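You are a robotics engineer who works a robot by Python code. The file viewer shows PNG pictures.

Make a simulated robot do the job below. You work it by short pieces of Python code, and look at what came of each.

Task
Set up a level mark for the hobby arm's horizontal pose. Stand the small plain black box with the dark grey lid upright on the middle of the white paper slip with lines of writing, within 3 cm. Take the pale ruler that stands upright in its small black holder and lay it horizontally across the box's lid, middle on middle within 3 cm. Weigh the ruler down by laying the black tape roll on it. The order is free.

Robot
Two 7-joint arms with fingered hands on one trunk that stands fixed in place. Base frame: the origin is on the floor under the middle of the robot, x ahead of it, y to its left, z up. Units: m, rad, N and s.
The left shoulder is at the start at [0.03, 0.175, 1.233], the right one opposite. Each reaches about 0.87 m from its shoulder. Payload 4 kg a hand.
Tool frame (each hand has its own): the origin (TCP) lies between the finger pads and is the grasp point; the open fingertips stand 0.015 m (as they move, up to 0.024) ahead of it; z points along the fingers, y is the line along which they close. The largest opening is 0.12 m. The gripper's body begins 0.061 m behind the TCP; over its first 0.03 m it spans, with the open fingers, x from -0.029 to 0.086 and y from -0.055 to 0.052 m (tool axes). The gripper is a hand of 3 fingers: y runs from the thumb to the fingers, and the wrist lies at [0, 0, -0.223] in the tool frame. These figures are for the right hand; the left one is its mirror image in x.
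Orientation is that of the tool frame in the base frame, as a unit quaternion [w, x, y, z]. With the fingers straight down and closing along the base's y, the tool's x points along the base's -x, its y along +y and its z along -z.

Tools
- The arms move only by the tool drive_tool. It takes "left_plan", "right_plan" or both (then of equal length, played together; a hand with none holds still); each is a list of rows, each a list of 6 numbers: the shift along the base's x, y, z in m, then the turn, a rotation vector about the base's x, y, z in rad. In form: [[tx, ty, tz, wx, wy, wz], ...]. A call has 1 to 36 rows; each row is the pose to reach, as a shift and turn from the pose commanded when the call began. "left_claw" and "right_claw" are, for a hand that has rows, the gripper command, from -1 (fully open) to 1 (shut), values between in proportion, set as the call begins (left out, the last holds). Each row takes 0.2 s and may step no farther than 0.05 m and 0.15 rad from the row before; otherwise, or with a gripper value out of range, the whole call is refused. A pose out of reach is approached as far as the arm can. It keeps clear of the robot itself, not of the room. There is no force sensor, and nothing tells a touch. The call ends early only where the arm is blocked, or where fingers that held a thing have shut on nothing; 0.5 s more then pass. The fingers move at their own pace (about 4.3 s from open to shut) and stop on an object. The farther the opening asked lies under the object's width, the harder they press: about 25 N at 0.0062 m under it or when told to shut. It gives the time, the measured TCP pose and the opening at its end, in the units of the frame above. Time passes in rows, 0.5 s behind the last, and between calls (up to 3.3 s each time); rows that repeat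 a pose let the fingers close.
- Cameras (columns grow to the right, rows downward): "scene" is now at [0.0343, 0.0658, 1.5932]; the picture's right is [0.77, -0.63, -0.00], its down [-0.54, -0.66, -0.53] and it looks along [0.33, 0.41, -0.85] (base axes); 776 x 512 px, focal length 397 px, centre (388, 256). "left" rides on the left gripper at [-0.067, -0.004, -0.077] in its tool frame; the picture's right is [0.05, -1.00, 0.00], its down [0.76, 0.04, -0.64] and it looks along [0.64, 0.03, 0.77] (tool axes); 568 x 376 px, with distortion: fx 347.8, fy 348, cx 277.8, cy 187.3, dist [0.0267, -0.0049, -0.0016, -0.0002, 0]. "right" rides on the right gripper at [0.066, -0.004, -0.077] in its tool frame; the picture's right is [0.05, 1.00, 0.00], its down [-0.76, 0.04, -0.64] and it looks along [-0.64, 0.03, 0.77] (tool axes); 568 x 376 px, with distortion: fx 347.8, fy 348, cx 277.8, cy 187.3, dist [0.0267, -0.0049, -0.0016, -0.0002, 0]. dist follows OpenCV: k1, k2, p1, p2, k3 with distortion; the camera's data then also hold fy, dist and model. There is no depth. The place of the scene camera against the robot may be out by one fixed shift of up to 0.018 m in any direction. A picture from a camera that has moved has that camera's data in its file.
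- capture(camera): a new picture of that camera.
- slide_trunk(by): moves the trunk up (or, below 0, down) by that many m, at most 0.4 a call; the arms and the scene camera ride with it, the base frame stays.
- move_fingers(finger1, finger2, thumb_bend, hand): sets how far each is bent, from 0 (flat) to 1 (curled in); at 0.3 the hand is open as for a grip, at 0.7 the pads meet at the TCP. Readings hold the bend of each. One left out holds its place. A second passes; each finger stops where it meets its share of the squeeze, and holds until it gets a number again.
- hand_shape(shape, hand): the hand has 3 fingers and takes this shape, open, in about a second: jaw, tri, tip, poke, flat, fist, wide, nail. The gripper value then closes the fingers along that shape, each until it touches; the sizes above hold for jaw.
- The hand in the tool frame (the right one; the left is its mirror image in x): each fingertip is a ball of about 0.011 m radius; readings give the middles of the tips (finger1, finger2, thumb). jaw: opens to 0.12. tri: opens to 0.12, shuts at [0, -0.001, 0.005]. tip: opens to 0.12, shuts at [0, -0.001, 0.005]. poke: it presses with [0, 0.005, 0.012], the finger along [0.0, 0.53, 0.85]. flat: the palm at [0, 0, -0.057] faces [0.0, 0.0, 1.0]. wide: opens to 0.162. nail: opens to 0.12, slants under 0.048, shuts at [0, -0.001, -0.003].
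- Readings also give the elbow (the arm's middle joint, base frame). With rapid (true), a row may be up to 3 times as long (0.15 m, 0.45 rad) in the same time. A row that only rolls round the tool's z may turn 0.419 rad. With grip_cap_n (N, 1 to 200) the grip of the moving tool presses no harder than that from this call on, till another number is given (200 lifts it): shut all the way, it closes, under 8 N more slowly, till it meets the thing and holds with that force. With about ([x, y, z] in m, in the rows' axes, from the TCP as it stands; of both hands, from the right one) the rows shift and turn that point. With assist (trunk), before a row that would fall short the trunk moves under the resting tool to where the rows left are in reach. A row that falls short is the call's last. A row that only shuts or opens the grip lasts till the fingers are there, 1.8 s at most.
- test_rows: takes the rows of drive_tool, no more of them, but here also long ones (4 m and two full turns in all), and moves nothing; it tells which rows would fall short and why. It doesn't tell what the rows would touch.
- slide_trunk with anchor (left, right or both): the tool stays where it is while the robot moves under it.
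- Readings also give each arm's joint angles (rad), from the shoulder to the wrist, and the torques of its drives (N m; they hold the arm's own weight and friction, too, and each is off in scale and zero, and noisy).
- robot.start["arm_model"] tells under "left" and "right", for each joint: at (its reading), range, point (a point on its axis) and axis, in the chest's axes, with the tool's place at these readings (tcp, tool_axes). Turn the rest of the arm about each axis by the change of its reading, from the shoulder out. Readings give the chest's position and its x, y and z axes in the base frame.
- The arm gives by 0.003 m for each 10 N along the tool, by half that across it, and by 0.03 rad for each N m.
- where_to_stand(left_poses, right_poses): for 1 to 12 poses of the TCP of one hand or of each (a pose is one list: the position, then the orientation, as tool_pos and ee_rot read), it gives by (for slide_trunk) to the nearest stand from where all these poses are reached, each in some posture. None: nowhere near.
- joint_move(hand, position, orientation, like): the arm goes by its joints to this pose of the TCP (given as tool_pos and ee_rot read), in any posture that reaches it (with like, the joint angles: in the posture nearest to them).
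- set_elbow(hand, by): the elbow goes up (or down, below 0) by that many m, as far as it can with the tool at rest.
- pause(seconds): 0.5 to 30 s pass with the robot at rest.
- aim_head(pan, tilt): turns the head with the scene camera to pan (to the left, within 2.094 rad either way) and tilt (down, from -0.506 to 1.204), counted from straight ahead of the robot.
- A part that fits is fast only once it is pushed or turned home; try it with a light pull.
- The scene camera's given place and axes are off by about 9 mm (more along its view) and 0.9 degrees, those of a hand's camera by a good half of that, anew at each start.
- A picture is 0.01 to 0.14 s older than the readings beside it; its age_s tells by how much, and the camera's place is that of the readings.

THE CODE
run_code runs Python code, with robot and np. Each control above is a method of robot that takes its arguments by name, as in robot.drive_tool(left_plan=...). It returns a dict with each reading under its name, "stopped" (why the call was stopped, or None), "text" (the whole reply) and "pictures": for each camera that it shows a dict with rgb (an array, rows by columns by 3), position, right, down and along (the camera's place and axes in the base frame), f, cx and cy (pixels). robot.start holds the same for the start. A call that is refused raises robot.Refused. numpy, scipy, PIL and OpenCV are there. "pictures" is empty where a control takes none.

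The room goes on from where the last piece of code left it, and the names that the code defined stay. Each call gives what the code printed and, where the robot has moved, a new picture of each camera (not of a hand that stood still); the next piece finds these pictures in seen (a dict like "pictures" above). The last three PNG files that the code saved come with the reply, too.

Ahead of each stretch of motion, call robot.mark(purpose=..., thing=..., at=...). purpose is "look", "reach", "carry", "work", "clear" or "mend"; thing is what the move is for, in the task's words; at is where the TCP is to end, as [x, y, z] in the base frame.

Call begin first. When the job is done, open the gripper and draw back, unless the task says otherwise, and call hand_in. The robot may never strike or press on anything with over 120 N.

Request:
begin()

```text
The code runs in /workdir/runs/start0.
t: 0.0
left_tool_pos: [0.3058, 0.4151, 1.1108]
left_ee_rot: [-0.001, 0.001, 1.0, 0.0]
left_grip_width: 0.1198
left_shape: jaw
left_bend: [0.3, 0.3, 0.3]
left_fingertips: [[-0.0144, 0.0708, 0.0054], [0.0144, 0.0711, 0.0047], [0.0001, -0.0713, 0.0028]]
left_joint angles: [0.492, 0.087, -0.122, 2.112, -0.396, 0.777, 1.22]
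left_joint torques: [-2.72, -10.11, 1.87, -4.09, 0.06, 0.01, -0.01]
left_elbow: [0.0849, 0.3212, 1.5316]
right_tool_pos: [0.4408, 0.0745, 1.1309]
right_ee_rot: [0.0, -0.001, 1.0, 0.0]
right_grip_width: 0.12
right_shape: jaw
right_bend: [0.3, 0.3, 0.3]
right_fingertips: [[0.0146, 0.07, 0.0038], [-0.0146, 0.0703, 0.0054], [0.0, -0.0725, 0.0027]]
right_joint angles: [-0.449, 0.757, 0.206, 1.611, -0.494, 1.054, -0.651]
right_joint torques: [-5.41, -14.94, 4.69, -4.57, 0.02, -0.03, -0.01]
right_elbow: [0.2577, -0.1389, 1.4788]
trunk travel left (down, up): [-0.295, 0.245]
chest position: [-0.0001, 0.0001, 1.2327]
chest axes: [[1.0, 0.0, -0.0003], [0.0, 1.0, -0.0001], [0.0003, 0.0001, 1.0]]
head pan, tilt: [0.885, 1.016]
at 0 s; pictures: scene, right, left
```

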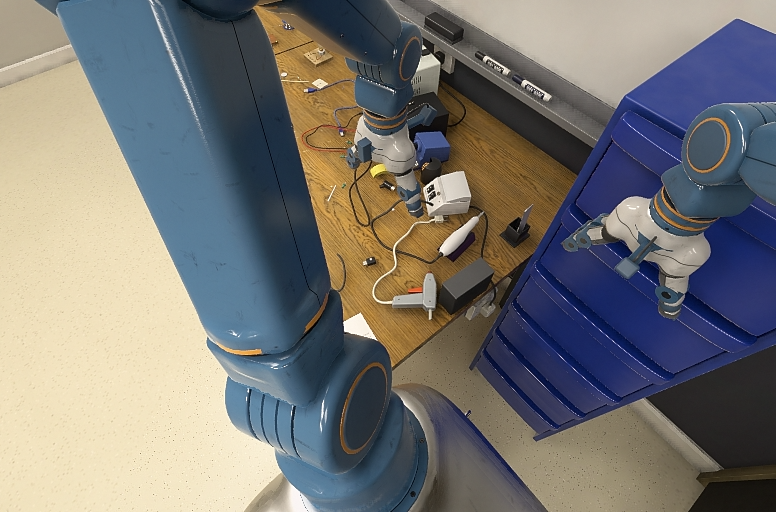

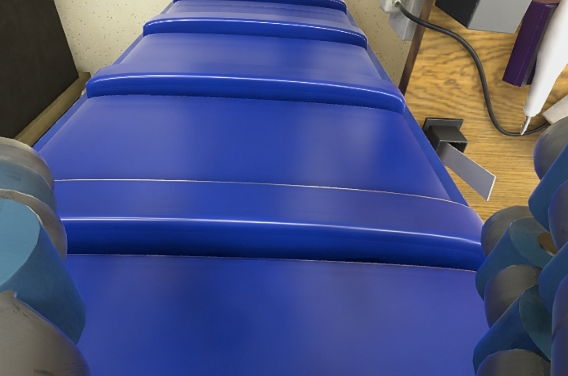

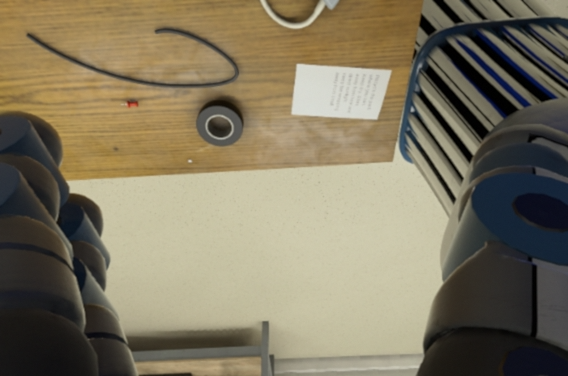

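```python
from PIL import Image
import json
S=robot.start
for k,v in S.items():
    if k not in('pictures','text'): print(k,v)
for c,p in S['pictures'].items():
    print(c,{k:(v if k!='rgb' else v.shape) for k,v in p.items()})
    im=Image.fromarray(p['rgb']); im.resize((im.width*2,im.height*2),Image.LANCZOS).save(f's0_{c}.png')
```

```text
stopped None
t 0.0
left_tool_pos [0.3058, 0.4151, 1.1108]
left_ee_rot [-0.001, 0.001, 1.0, 0.0]
left_grip_width 0.1198
left_shape jaw
left_bend [0.3, 0.3, 0.3]
left_fingertips [[-0.0144, 0.0708, 0.0054], [0.0144, 0.0711, 0.0047], [0.0001, -0.0713, 0.0028]]
left_joint angles [0.492, 0.087, -0.122, 2.112, -0.396, 0.777, 1.22]
left_joint torques [-2.72, -10.11, 1.87, -4.09, 0.06, 0.01, -0.01]
left_elbow [0.0849, 0.3212, 1.5316]
right_tool_pos [0.4408, 0.0745, 1.1309]
right_ee_rot [0.0, -0.001, 1.0, 0.0]
right_grip_width 0.12
right_shape jaw
right_bend [0.3, 0.3, 0.3]
right_fingertips [[0.0146, 0.07, 0.0038], [-0.0146, 0.0703, 0.0054], [0.0, -0.0725, 0.0027]]
right_joint angles [-0.449, 0.757, 0.206, 1.611, -0.494, 1.054, -0.651]
right_joint torques [-5.41, -14.94, 4.69, -4.57, 0.02, -0.03, -0.01]
right_elbow [0.2577, -0.1389, 1.4788]
trunk travel left (down, up) [-0.295, 0.245]
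chest position [-0.0001, 0.0001, 1.2327]
chest axes [[1.0, 0.0, -0.0003], [0.0, 1.0, -0.0001], [0.0003, 0.0001, 1.0]]
head pan, tilt [0.885, 1.016]
arm_model {'left': {'at': [0.49131, 0.08779, -0.1227, 2.11132, -0.39584, 0.77667, 1.21929], 'range': [[-2.25147, 2.25147], [-1.46608, 2.05949], [-2.56563, 2.56563], [0.03491, 2.56563], [-2.86234, 2.86234], [-2.00713, 2.00713], [-3.00197, 3.00197]], 'point': [[0.0297, 0.1201, -0.1501], [0.0296, 0.1749, 0.0002], [0.0373, 0.2129, 0.0922], [0.0845, 0.3199, 0.2969], [0.1667, 0.3648, 0.2501], [0.3042, 0.4152, 0.1012], [0.3043, 0.4152, 0.0312]], 'axis': [[-0.0003, 0.3428, 0.9394], [-0.4718, 0.8282, -0.3024], [-0.077, -0.3804, -0.9216], [-0.5757, 0.7717, -0.2704], [-0.6584, -0.2413, 0.713], [-0.3442, 0.9389, -0.0001], [-0.0004, 0.0, 1.0]], 'slides': [False, False, False, False, False, False, False], 'tcp': [0.3043, 0.4152, -0.1214], 'tool_axes': [[-1.0, 0.0001, -0.0004], [0.0001, 1.0, 0.0001], [0.0004, 0.0, -1.0]]}, 'right': {'at': [-0.44768, 0.75677, 0.20647, 1.61181, -0.49428, 1.05418, -0.65083], 'range': [[-2.25147, 2.25147], [-1.46608, 2.05949], [-2.56563, 2.56563], [0.03491, 2.56563], [-2.86234, 2.86234], [-2.00713, 2.00713], [-3.00197, 3.00197]], 'point': [[0.0297, -0.1202, -0.1501], [0.0296, -0.1751, 0.0002], [0.0914, -0.1721, 0.0786], [0.2554, -0.1402, 0.2448], [0.3303, -0.0701, 0.2239], [0.4404, 0.0744, 0.1207], [0.4404, 0.0744, 0.0507]], 'axis': [[0.0003, 0.343, -0.9394], [-0.433, 0.8468, 0.309], [0.6186, 0.0299, 0.7851], [-0.5582, 0.7199, 0.4125], [0.5271, 0.6916, -0.4938], [-0.7954, 0.6061, 0.0], [0.0001, 0.0002, -1.0]], 'slides': [False, False, False, False, False, False, False], 'tcp': [0.4404, 0.0744, -0.1019], 'tool_axes': [[-1.0, 0.0004, -0.0001], [0.0004, 1.0, 0.0002], [0.0001, 0.0002, -1.0]]}}
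scene {'position': array([0.0343, 0.0658, 1.5932]), 'right': array([ 7.736e-01, -6.337e-01, -2.000e-04]), 'down': array([-0.5388, -0.6576, -0.5266]), 'along': array([ 0.3336,  0.4075, -0.8501]), 'f': 396.6, 'cx': 388.0, 'cy': 256.0, 'age_s': 0.032, 'rgb': (512, 776, 3)}
right {'position': array([0.3747, 0.072 , 1.2076]), 'right': array([-5.490e-02,  9.985e-01, -2.000e-04]), 'down': array([0.7654, 0.0422, 0.6422]), 'along': array([ 0.6413,  0.0351, -0.7665]), 'f': 347.8, 'cx': 277.8, 'cy': 187.3, 'fy': 348.0, 'dist': array([ 0.0267, -0.0049, -0.0016, -0.0002,  0.    ]), 'model': 'radial', 'age_s': 0.029, 'rgb': (376, 568, 3)}
left {'position': array([0.371 , 0.412 , 1.1871]), 'right': array([-0.0547, -0.9985,  0.0018]), 'down': array([-0.7649,  0.043 ,  0.6428]), 'along': array([-0.6418,  0.0337, -0.7661]), 'f': 347.8, 'cx': 277.8, 'cy': 187.3, 'fy': 348.0, 'dist': array([ 0.0267, -0.0049, -0.0016, -0.0002,  0.    ]), 'model': 'radial', 'age_s': 0.036, 'rgb': (376, 568, 3)}
at 0 s; pictures: s0_scene.png, s0_right.png, s0_left.png
```

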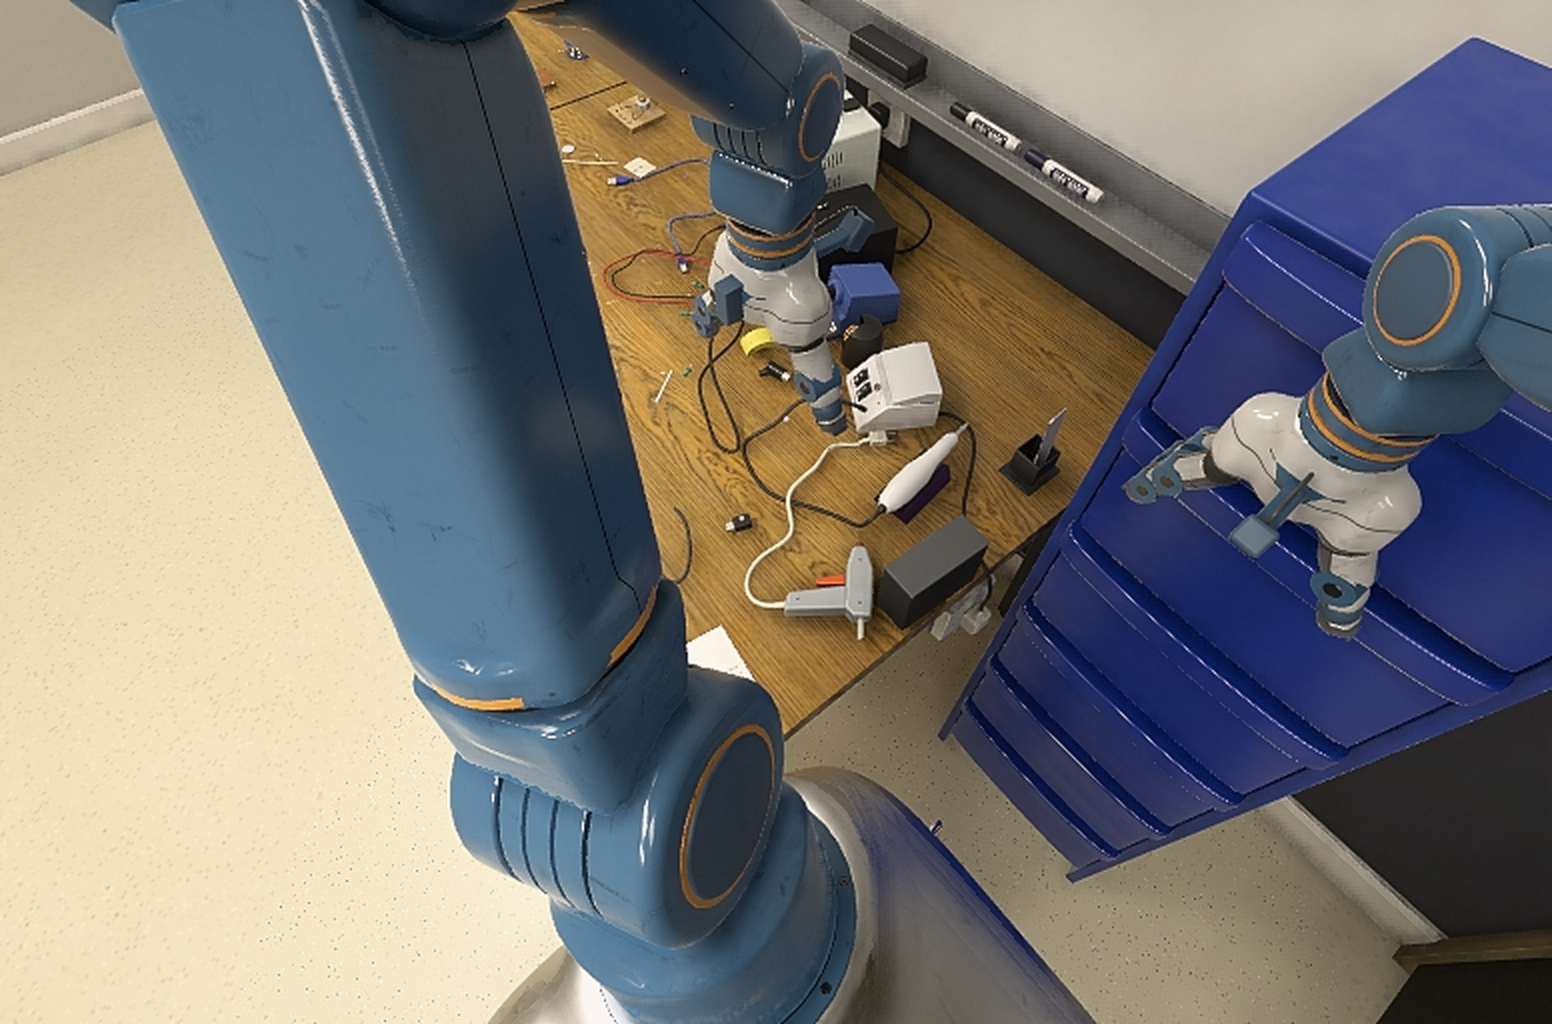

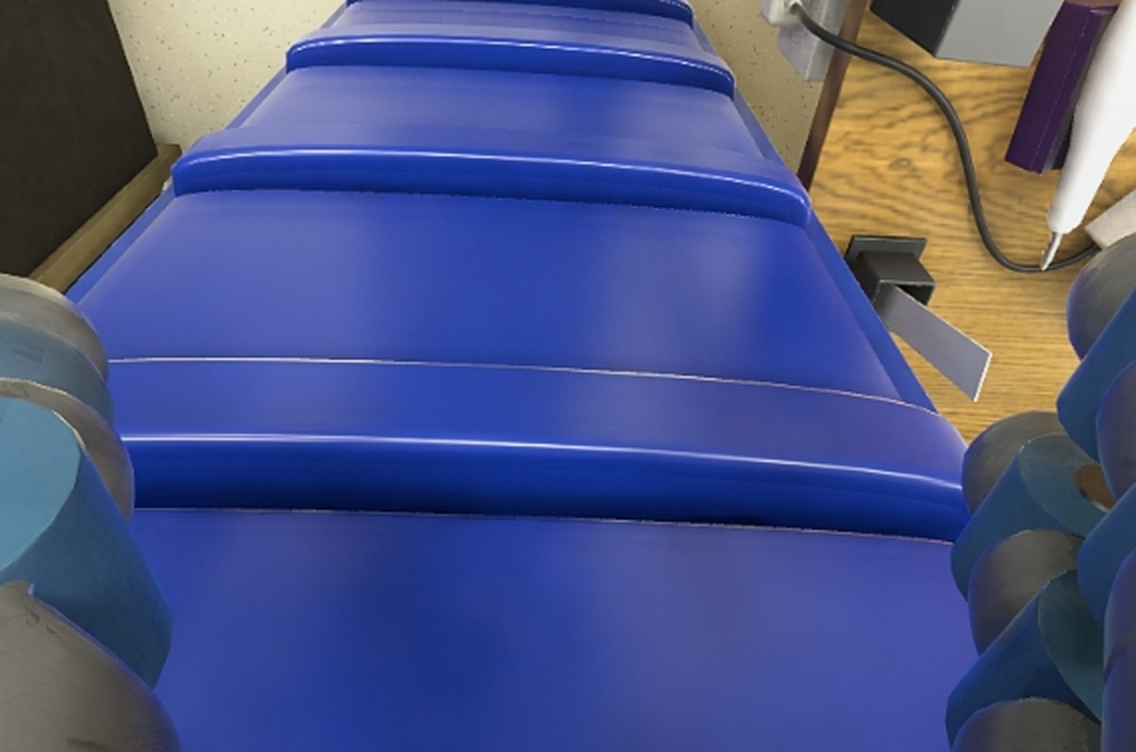

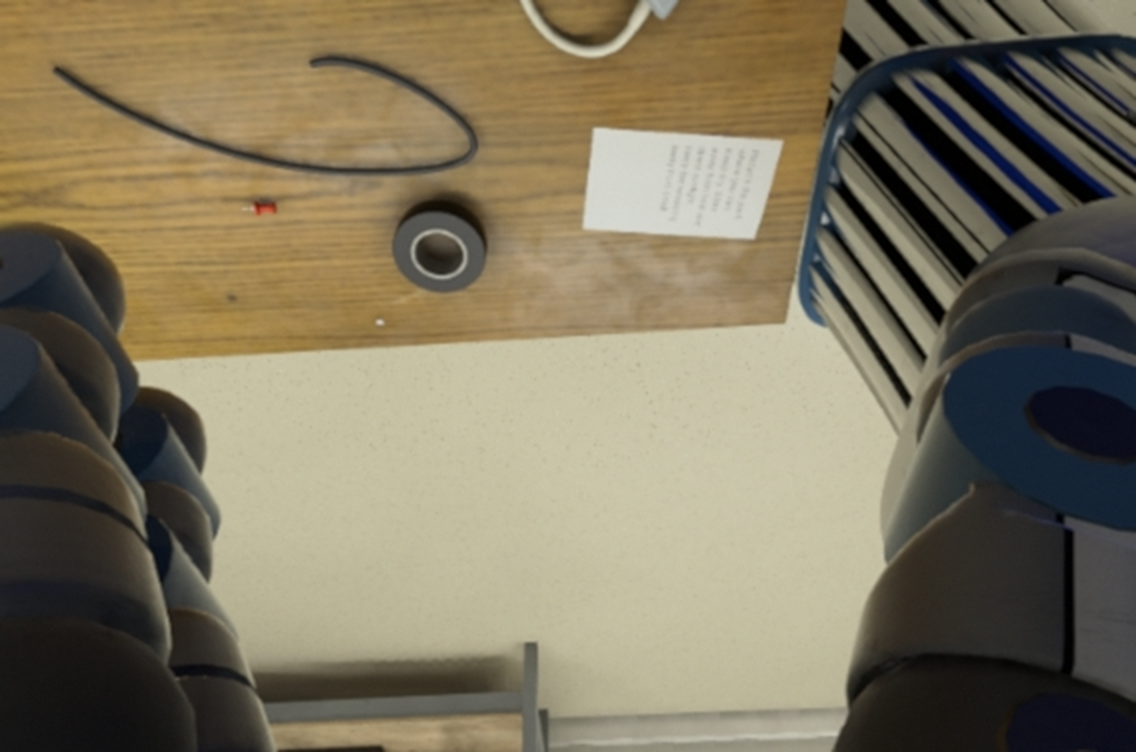

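```python
import cv2
from scipy.spatial.transform import Rotation as R
np.set_printoptions(precision=4,suppress=True)
def ray(p,u,v):
    if 'dist' in p:
        K=np.array([[p['f'],0,p['cx']],[0,p['fy'],p['cy']],[0,0,1]])
        x,y=cv2.undistortPoints(np.array([[[u,v]]],float),K,np.array(p['dist'])).ravel()
    else: x,y=(u-p['cx'])/p['f'],(v-p['cy'])/p['f']
    d=x*np.array(p['right'])+y*np.array(p['down'])+np.array(p['along'])
    return np.array(p['position']),d/np.linalg.norm(d)
def onz(p,u,v,z):
    o,d=ray(p,u,v); return o+d*(z-o[2])/d[2]
def proj(p,X):
    X=np.atleast_2d(X)-p['position']
    c=np.stack([X@p['right'],X@p['down'],X@p['along']],1)
    if 'dist' in p:
        K=np.array([[p['f'],0,p['cx']],[0,p['fy'],p['cy']],[0,0,1]])
        return cv2.projectPoints(c,np.zeros(3),np.zeros(3),K,np.array(p['dist']))[0].reshape(-1,2)
    return np.stack([p['cx']+p['f']*c[:,0]/c[:,2],p['cy']+p['f']*c[:,1]/c[:,2]],1)
def tri(*obs):
    A=np.zeros((3,3));b=np.zeros(3);rs=[ray(*o) for o in obs]
    for o,d in rs:
        M=np.eye(3)-np.outer(d,d);A+=M;b+=M@o
    X=np.linalg.solve(A,b)
    return X,[float(np.round(np.linalg.norm(np.cross(X-o,d)),4)) for o,d in rs]
def crop(p,box,s,name,grid=10,gain=1.0,gamma=1.0):
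    from PIL import ImageDraw
    a=(np.clip((p['rgb']/255.*gain),0,1)**gamma*255).astype(np.uint8)
    im=Image.fromarray(a).crop(box); im=im.resize((im.width*s,im.height*s),Image.BICUBIC)
    d=ImageDraw.Draw(im)
    for u in range(-(-box[0]//grid)*grid,box[2],grid):
        x=(u-box[0]+.5)*s; d.line([x,0,x,8],fill='red'); d.text((x+2,8),str(u),fill='red')
    for v in range(-(-box[1]//grid)*grid,box[3],grid):
        y=(v-box[1]+.5)*s; d.line([0,y,8,y],fill='red'); d.text((10,y-5),str(v),fill='red')
    im.save(name)
P0=S['pictures']
crop(P0['scene'],(420,190,550,330),8,'a.png',gamma=0.7)
crop(P0['right'],(400,0,568,220),5,'b.png',gamma=0.7)
crop(P0['left'],(180,0,430,180),5,'c.png')
print(tri((P0['scene'],360.7,312.3),(P0['left'],297,63.5)))
```

```text
(array([0.2146, 0.3921, 0.7623]), [0.0055, 0.0055])
at 0 s; pictures: a.png, b.png, c.png
```

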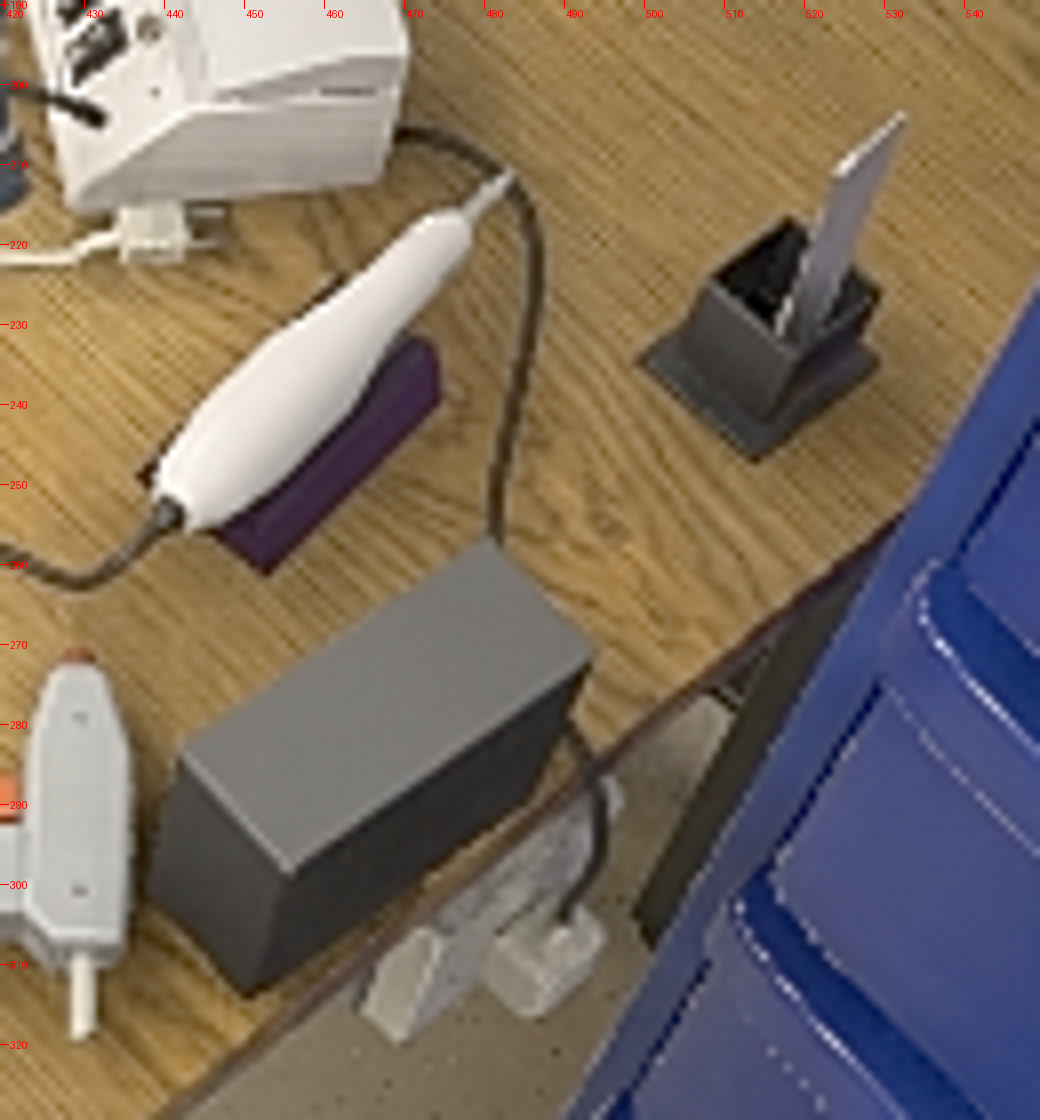

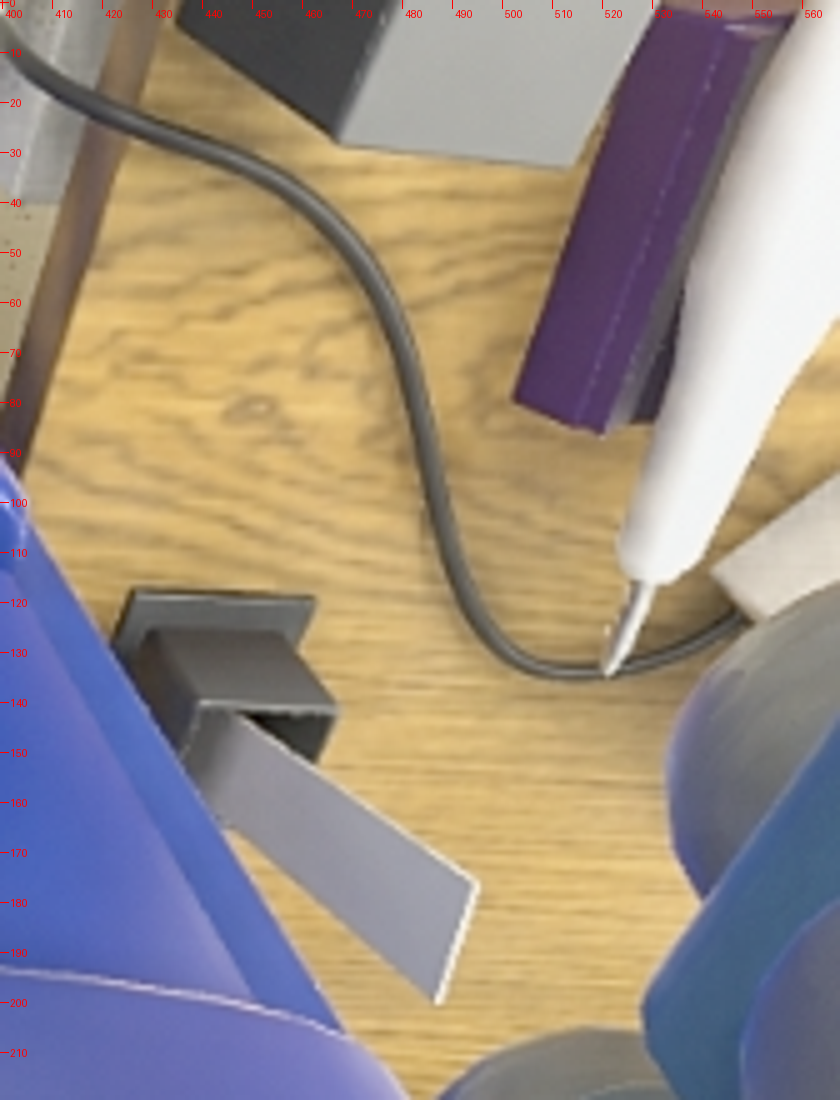

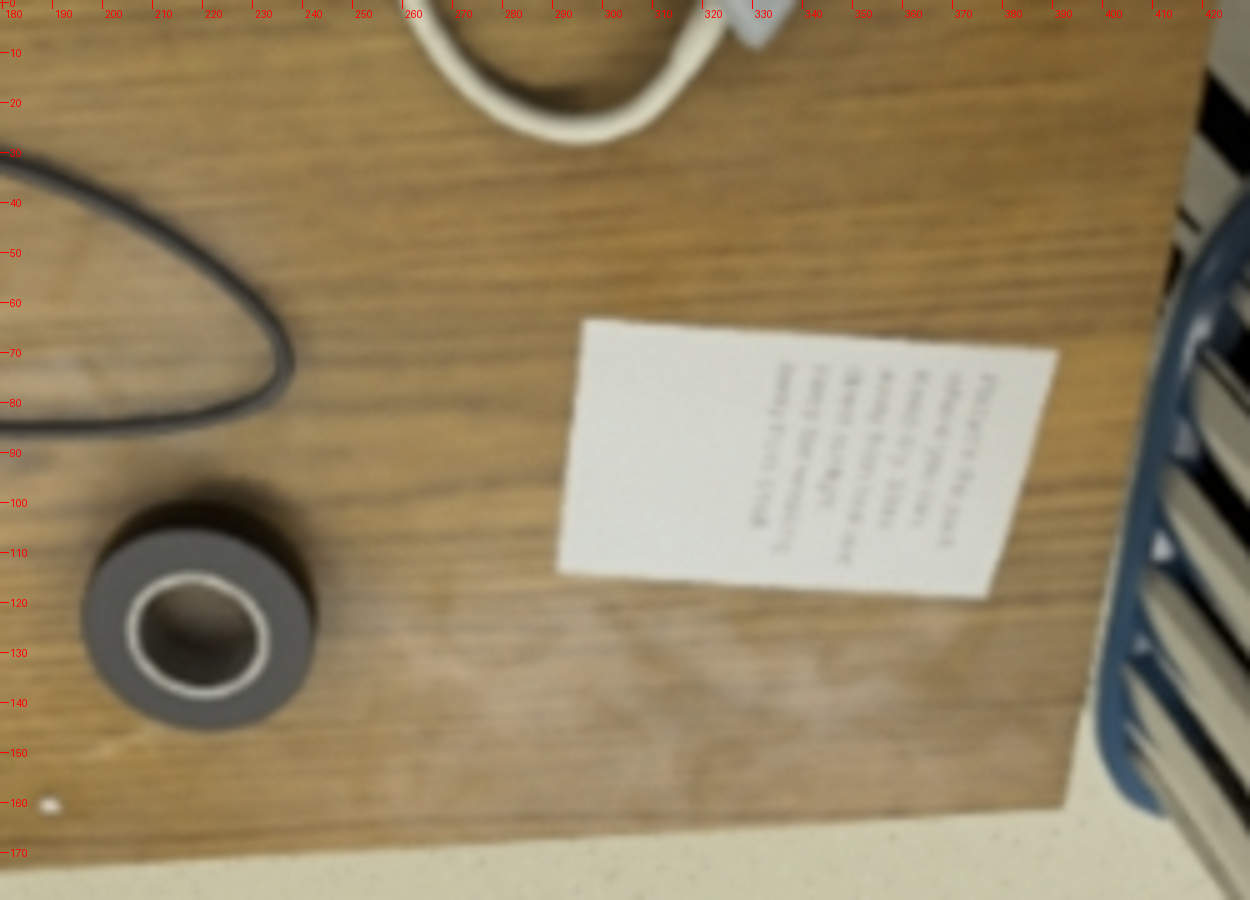

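```python
sc,ri,le=P0['scene'],P0['right'],P0['left']
A=lambda x,y:(sc,420+x/8-.5,190+y/8-.5)
B=lambda x,y:(ri,400+x/5-.5,y/5-.5)
C=lambda x,y:(le,180+x/5-.5,y/5-.5)
for n,a,b in [('ruler top near',A(835,176),B(477,883)),('ruler top far',A(905,115),B(438,1003)),
 ('holder base -x-y',A(755,460),B(133,591)),('holder base -x+y',A(638,360),B(316,599)),
 ('holder top -x-y',A(800,357),B(198,703)),('holder top -x+y',A(710,283),B(337,709)),
 ('box top +x-y',A(594,651),B(337,143)),('box top +x+y',A(487,535),B(571,168)),
 ('tool tip',A(513,172),B(607,676)),('purple',A(443,402),B(512,401))]:
    print(n,*tri(a,b))
for z in (0.74,0.75,0.76):
    print('z',z)
    print('paper',[onz(*C(*q),z) for q in [(584,319),(1058,351),(988,598),(556,572)]])
    print('table corner',onz(*C(1063,806),z),onz(*C(1215,0),z),onz(*C(0,870),z))
    print('scene paper',onz(sc,360.7,312.3,z))
    print('box bottom',[onz(*A(*q),z) for q in [(146,885),(247,998),(545,780)]])
    print('tape',[onz(*C(*q),z+.019) for q in [(198,635),(82,625),(315,635),(190,526),(205,731)]])
for z in (0.80,0.81,0.82,0.83):
    print('box top',[onz(*A(*q),z) for q in [(180,757),(290,875),(594,651),(487,535)]])
```

```text
ruler top near [0.5583 0.276  0.9623] [0.0013, 0.0013]
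ruler top far [0.5803 0.2752 0.9699] [0.0014, 0.0014]
holder base -x-y [0.5794 0.2693 0.8181] [0.0017, 0.0017]
holder base -x+y [0.5791 0.315  0.8186] [0.0016, 0.0016]
holder top -x-y [0.5868 0.2739 0.8584] [0.0019, 0.0019]
holder top -x+y [0.5879 0.3079 0.8567] [0.0019, 0.0019]
box top +x-y [0.4555 0.2391 0.888 ] [0.0001, 0.0001]
box top +x+y [0.4573 0.2793 0.8912] [0.0006, 0.0006]
tool tip [0.5838 0.3773 0.843 ] [0.0018, 0.0018]
purple [0.5298 0.3446 0.8099] [0.0009, 0.0009]
z 0.74
paper [array([0.203 , 0.3965, 0.74  ]), array([0.1874, 0.2735, 0.74  ]), array([0.116 , 0.2822, 0.74  ]), array([0.1315, 0.4059, 0.74  ])]
table corner [0.0407 0.2491 0.74  ] [0.2672 0.2507 0.74  ] [0.0344 0.589  0.74  ]
scene paper [0.2224 0.3959 0.74  ]
box bottom [array([0.3823, 0.3051, 0.74  ]), array([0.3803, 0.2601, 0.74  ]), array([0.4993, 0.2543, 0.74  ])]
tape [array([0.1277, 0.5067, 0.759 ]), array([0.1325, 0.5384, 0.759 ]), array([0.1259, 0.4741, 0.759 ]), array([0.1606, 0.5034, 0.759 ]), array([0.096 , 0.5099, 0.759 ])]
z 0.75
paper [array([0.2067, 0.3969, 0.75  ]), array([0.1915, 0.2766, 0.75  ]), array([0.1217, 0.2851, 0.75  ]), array([0.1368, 0.406 , 0.75  ])]
table corner [0.0481 0.2527 0.75  ] [0.2695 0.2543 0.75  ] [0.0419 0.585  0.75  ]
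scene paper [0.2202 0.392  0.75  ]
box bottom [array([0.3783, 0.3023, 0.75  ]), array([0.3763, 0.2579, 0.75  ]), array([0.4939, 0.2521, 0.75  ])]
tape [array([0.1333, 0.5045, 0.769 ]), array([0.1381, 0.5354, 0.769 ]), array([0.1316, 0.4726, 0.769 ]), array([0.1655, 0.5013, 0.769 ]), array([0.1024, 0.5076, 0.769 ])]
z 0.76
paper [array([0.2105, 0.3972, 0.76  ]), array([0.1956, 0.2797, 0.76  ]), array([0.1274, 0.288 , 0.76  ]), array([0.1422, 0.4062, 0.76  ])]
table corner [0.0555 0.2564 0.76  ] [0.2718 0.2579 0.76  ] [0.0495 0.5811 0.76  ]
scene paper [0.218  0.3881 0.76  ]
box bottom [array([0.3742, 0.2995, 0.76  ]), array([0.3722, 0.2556, 0.76  ]), array([0.4884, 0.2499, 0.76  ])]
tape [array([0.139 , 0.5023, 0.779 ]), array([0.1436, 0.5325, 0.779 ]), array([0.1373, 0.4712, 0.779 ]), array([0.1704, 0.4991, 0.779 ]), array([0.1089, 0.5053, 0.779 ])]
box top [array([0.3925, 0.3112, 0.8   ]), array([0.3907, 0.2653, 0.8   ]), array([0.5081, 0.2608, 0.8   ]), array([0.5129, 0.3076, 0.8   ])]
box top [array([0.3879, 0.3081, 0.81  ]), array([0.3862, 0.2628, 0.81  ]), array([0.5022, 0.2583, 0.81  ]), array([0.5069, 0.3045, 0.81  ])]
box top [array([0.3834, 0.305 , 0.82  ]), array([0.3817, 0.2603, 0.82  ]), array([0.4962, 0.2559, 0.82  ]), array([0.5008, 0.3015, 0.82  ])]
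box top [array([0.3789, 0.3019, 0.83  ]), array([0.3772, 0.2578, 0.83  ]), array([0.4902, 0.2534, 0.83  ]), array([0.4948, 0.2984, 0.83  ])]
at 0 s; pictures: none, as the robot has not moved
```

```python
print('cab feet',onz(sc,471,369,0),onz(sc,535,440,0))
for z in (1.1,1.15,1.2,1.25): print(z,onz(sc,625,96,z),onz(sc,737,19,z))
def rot(q): return R.from_quat([q[1],q[2],q[3],q[0]])
def quat(r): q=r.as_quat(); return [q[3],q[0],q[1],q[2]]
def tips(s,h): return rot(s[h+'_ee_rot']).apply(s[h+'_fingertips'])+s[h+'_tool_pos']
from PIL import ImageDraw
def overlay(p,box,s,name,pts=(),lines=(),balls=(),gamma=0.7,grid=10):
    crop(p,box,s,name,gamma=gamma,grid=grid)
    im=Image.open(name);d=ImageDraw.Draw(im)
    f=lambda X:(proj(p,X)-box[:2]+.5)*s
    for X in pts:
        x,y=f(X)[0]; d.line([x-5,y,x+5,y],fill='lime'); d.line([x,y-5,x,y+5],fill='lime')
    for L in lines:
        d.line([tuple(q) for q in f(np.array(L))],fill='lime')
    for X in balls:
        v=X-p['position'];D=np.linalg.norm(v);v=v/D;a=np.cross(v,[.3,.5,.7]);a/=np.linalg.norm(a);b=np.cross(v,a)
        r=0.011/np.sqrt(1-(0.011/D)**2)
        d.line([tuple(q) for q in f(np.array([X+r*(a*np.cos(t)+b*np.sin(t)) for t in np.linspace(0,6.284,40)]))],fill='yellow')
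    im.save(name)
overlay(sc,(320,90,480,240),7,'a.png',balls=tips(S,'left'))
overlay(sc,(550,170,730,330),6,'b.png',balls=tips(S,'right'))
overlay(le,(0,0,568,376),2,'c.png',balls=tips(S,'left'),grid=50)
```

```text
cab feet [0.579  0.2052 0.    ] [ 0.5734 -0.127  -0.    ]
1.1 [0.8179 0.2932 1.1   ] [1.2649 0.2894 1.1   ]
1.15 [0.7384 0.2702 1.15  ] [1.1401 0.2667 1.15  ]
1.2 [0.659  0.2471 1.2   ] [1.0154 0.2441 1.2   ]
1.25 [0.5796 0.2241 1.25  ] [0.8906 0.2214 1.25  ]
at 0 s; pictures: a.png, b.png, c.png
```

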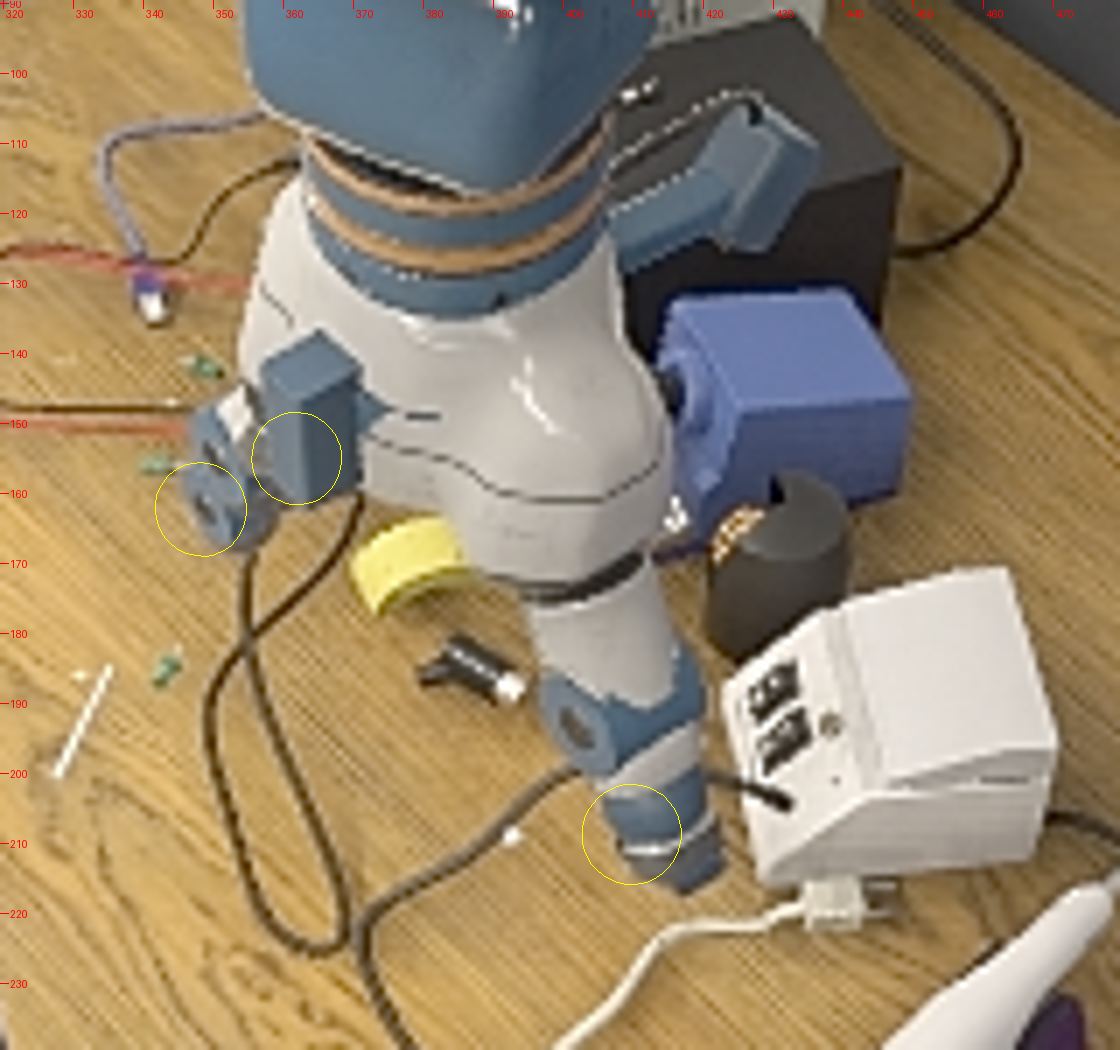

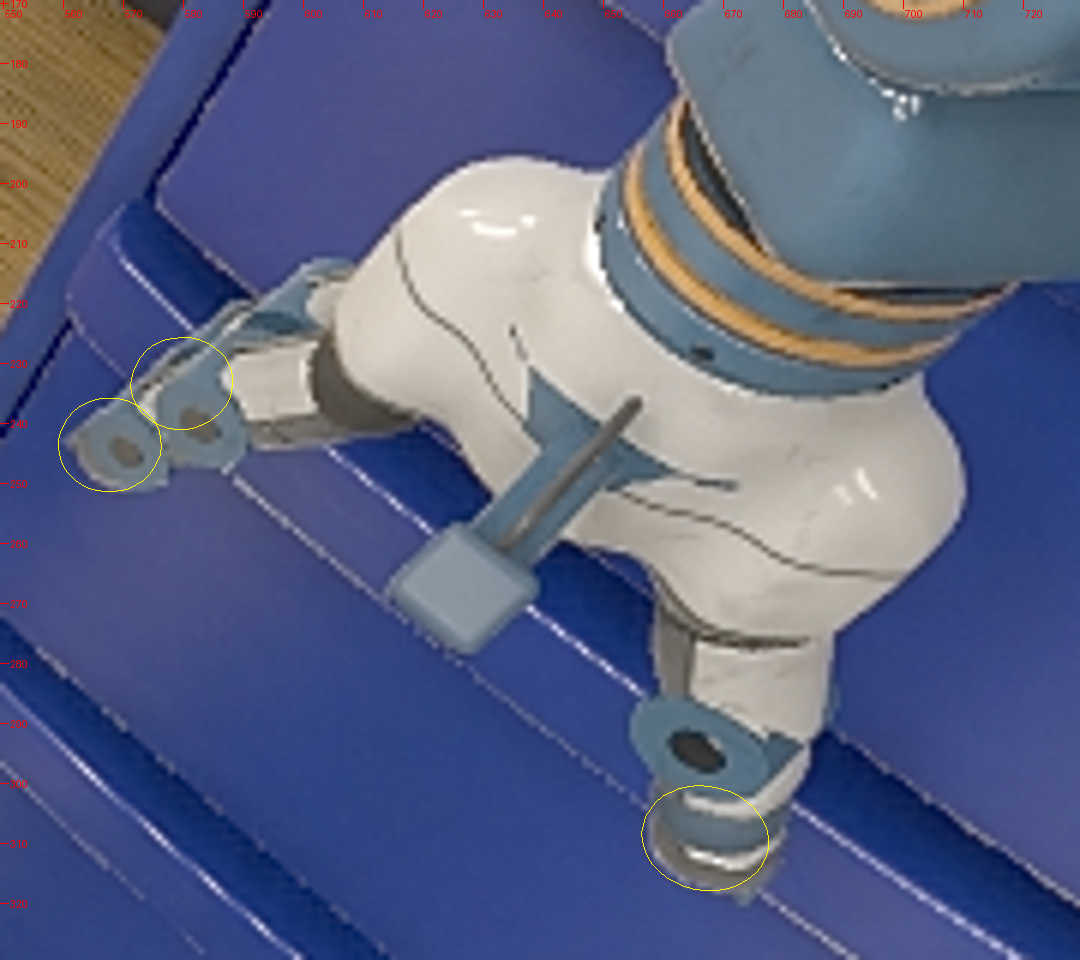

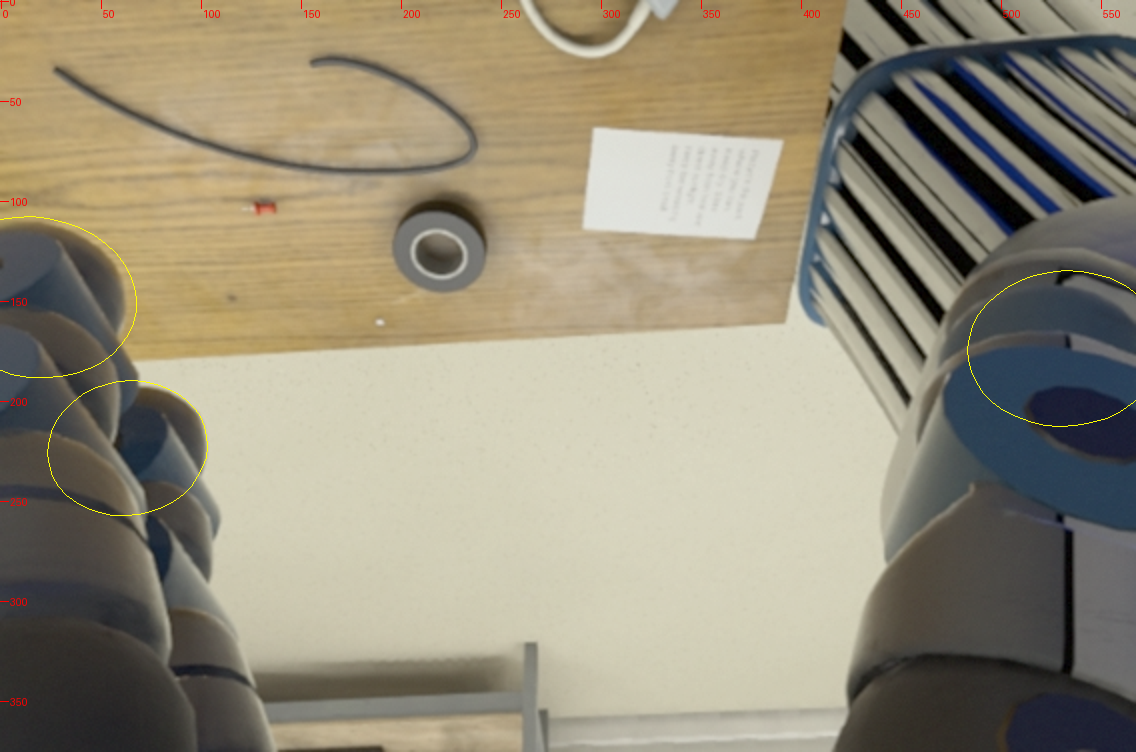

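```python
from scipy.spatial.transform import Slerp
from scipy.interpolate import PchipInterpolator
cmd={'p':np.array(S['left_tool_pos']),'r':rot(S['left_ee_rot'])}
last=S
def plan(wps,vs=0.035,ws=0.11,nmin=3,start=None):
    p0,r0=(cmd['p'],cmd['r']) if start is None else start
    ps=[p0]+[np.array(w[0],float) for w in wps]; rs=[r0]
    for w in wps: rs.append(w[1] if w[1] is not None else rs[-1])
    s=[0]
    for i in range(1,len(ps)):
        s.append(s[-1]+max(np.linalg.norm(ps[i]-ps[i-1])/vs,(rs[i]*rs[i-1].inv()).magnitude()/ws,1e-3))
    s=np.array(s);fp=PchipInterpolator(s,np.array(ps));fr=Slerp(s,R.concatenate(rs))
    n=max(nmin,int(np.ceil(s[-1]))+2)
    while True:
        w=np.minimum(1,np.minimum(np.arange(1,n+1),np.arange(n,0,-1))/3.);t=np.minimum(np.cumsum(w)/w.sum()*s[-1],s[-1])
        P=fp(t);Q=fr(t)
        if np.linalg.norm(np.diff(np.vstack([p0,P]),axis=0),axis=1).max()<0.048:break
        n+=1
    return [[*map(float,P[i]-p0),*map(float,(Q[i]*r0.inv()).as_rotvec())] for i in range(n)],ps[-1],rs[-1]
def show(r):
    for k in ('stopped','t','left_tool_pos','left_ee_rot','left_grip_width','left_bend','left_fingertips','left_joint angles','left_joint torques','left_elbow','chest position'): print(k,r.get(k))
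def go(wps,claw=None,vs=0.035,ws=0.11,nmin=3,**kw):
    global last
    rows,p,r=plan(wps,vs,ws,nmin)
    if claw is not None: kw['left_claw']=claw
    last=robot.drive_tool(left_plan=rows,**kw)
    if last['stopped']: print('STOPPED',last['text']); cmd['p']=np.array(last['left_tool_pos']);cmd['r']=rot(last['left_ee_rot'])
    else: cmd['p'],cmd['r']=p,r
    show(last); return last
def claw_for(w): return float(1-2*w/0.12)
DOWN=rot([0,0,1,0])
tgt=[0.435,0.275,0.95]
print(robot.test_rows(left_plan=plan([(tgt,DOWN)])[0])['text'])
robot.mark(purpose='reach',thing='small black box with the dark grey lid',at=tgt)
go([(tgt,DOWN)],claw=claw_for(0.09))
```

```text
every row is in reach
left fingertips at the last pose, as now bent (base frame): [[0.449, 0.346, 0.945], [0.419, 0.346, 0.945], [0.434, 0.203, 0.947]]
stopped None
t 2.5
left_tool_pos [0.4355, 0.2753, 0.9513]
left_ee_rot [-0.001, 0.001, 1.0, 0.0]
left_grip_width 0.09
left_bend [0.4, 0.4, 0.4]
left_fingertips [[-0.0153, 0.0559, 0.0047], [0.0147, 0.0559, 0.0051], [0.0009, -0.0569, 0.0026]]
left_joint angles [0.148, 0.705, -0.155, 1.944, -0.548, 0.468, 1.798]
left_joint torques [-4.96, -14.91, 1.66, -2.43, 0.01, -0.06, -0.05]
left_elbow [0.2722, 0.2923, 1.4347]
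chest position [-0.0, 0.0, 1.2327]
at 3 s; pictures: scene, left
```

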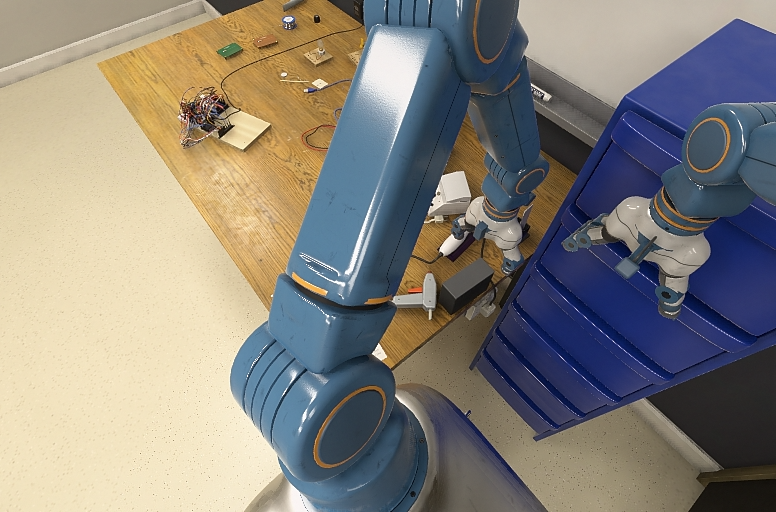

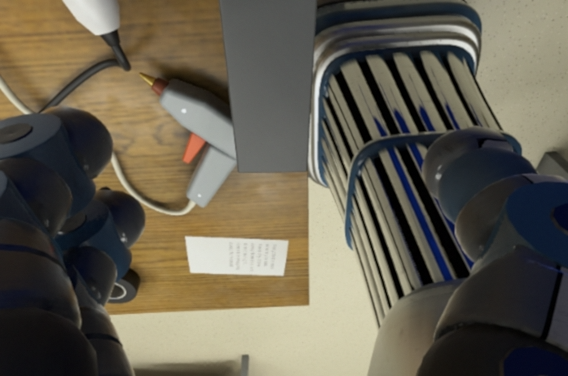

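```python
P1=dict(seen); S1=last; l1=P1['left']
crop(l1,(170,150,330,320),7,'a.png')
crop(l1,(80,0,340,230),5,'b.png',gamma=0.7)
crop(sc,(330,230,480,380),7,'c.png')
```

```text
at 3 s; pictures: a.png, b.png, c.png
```

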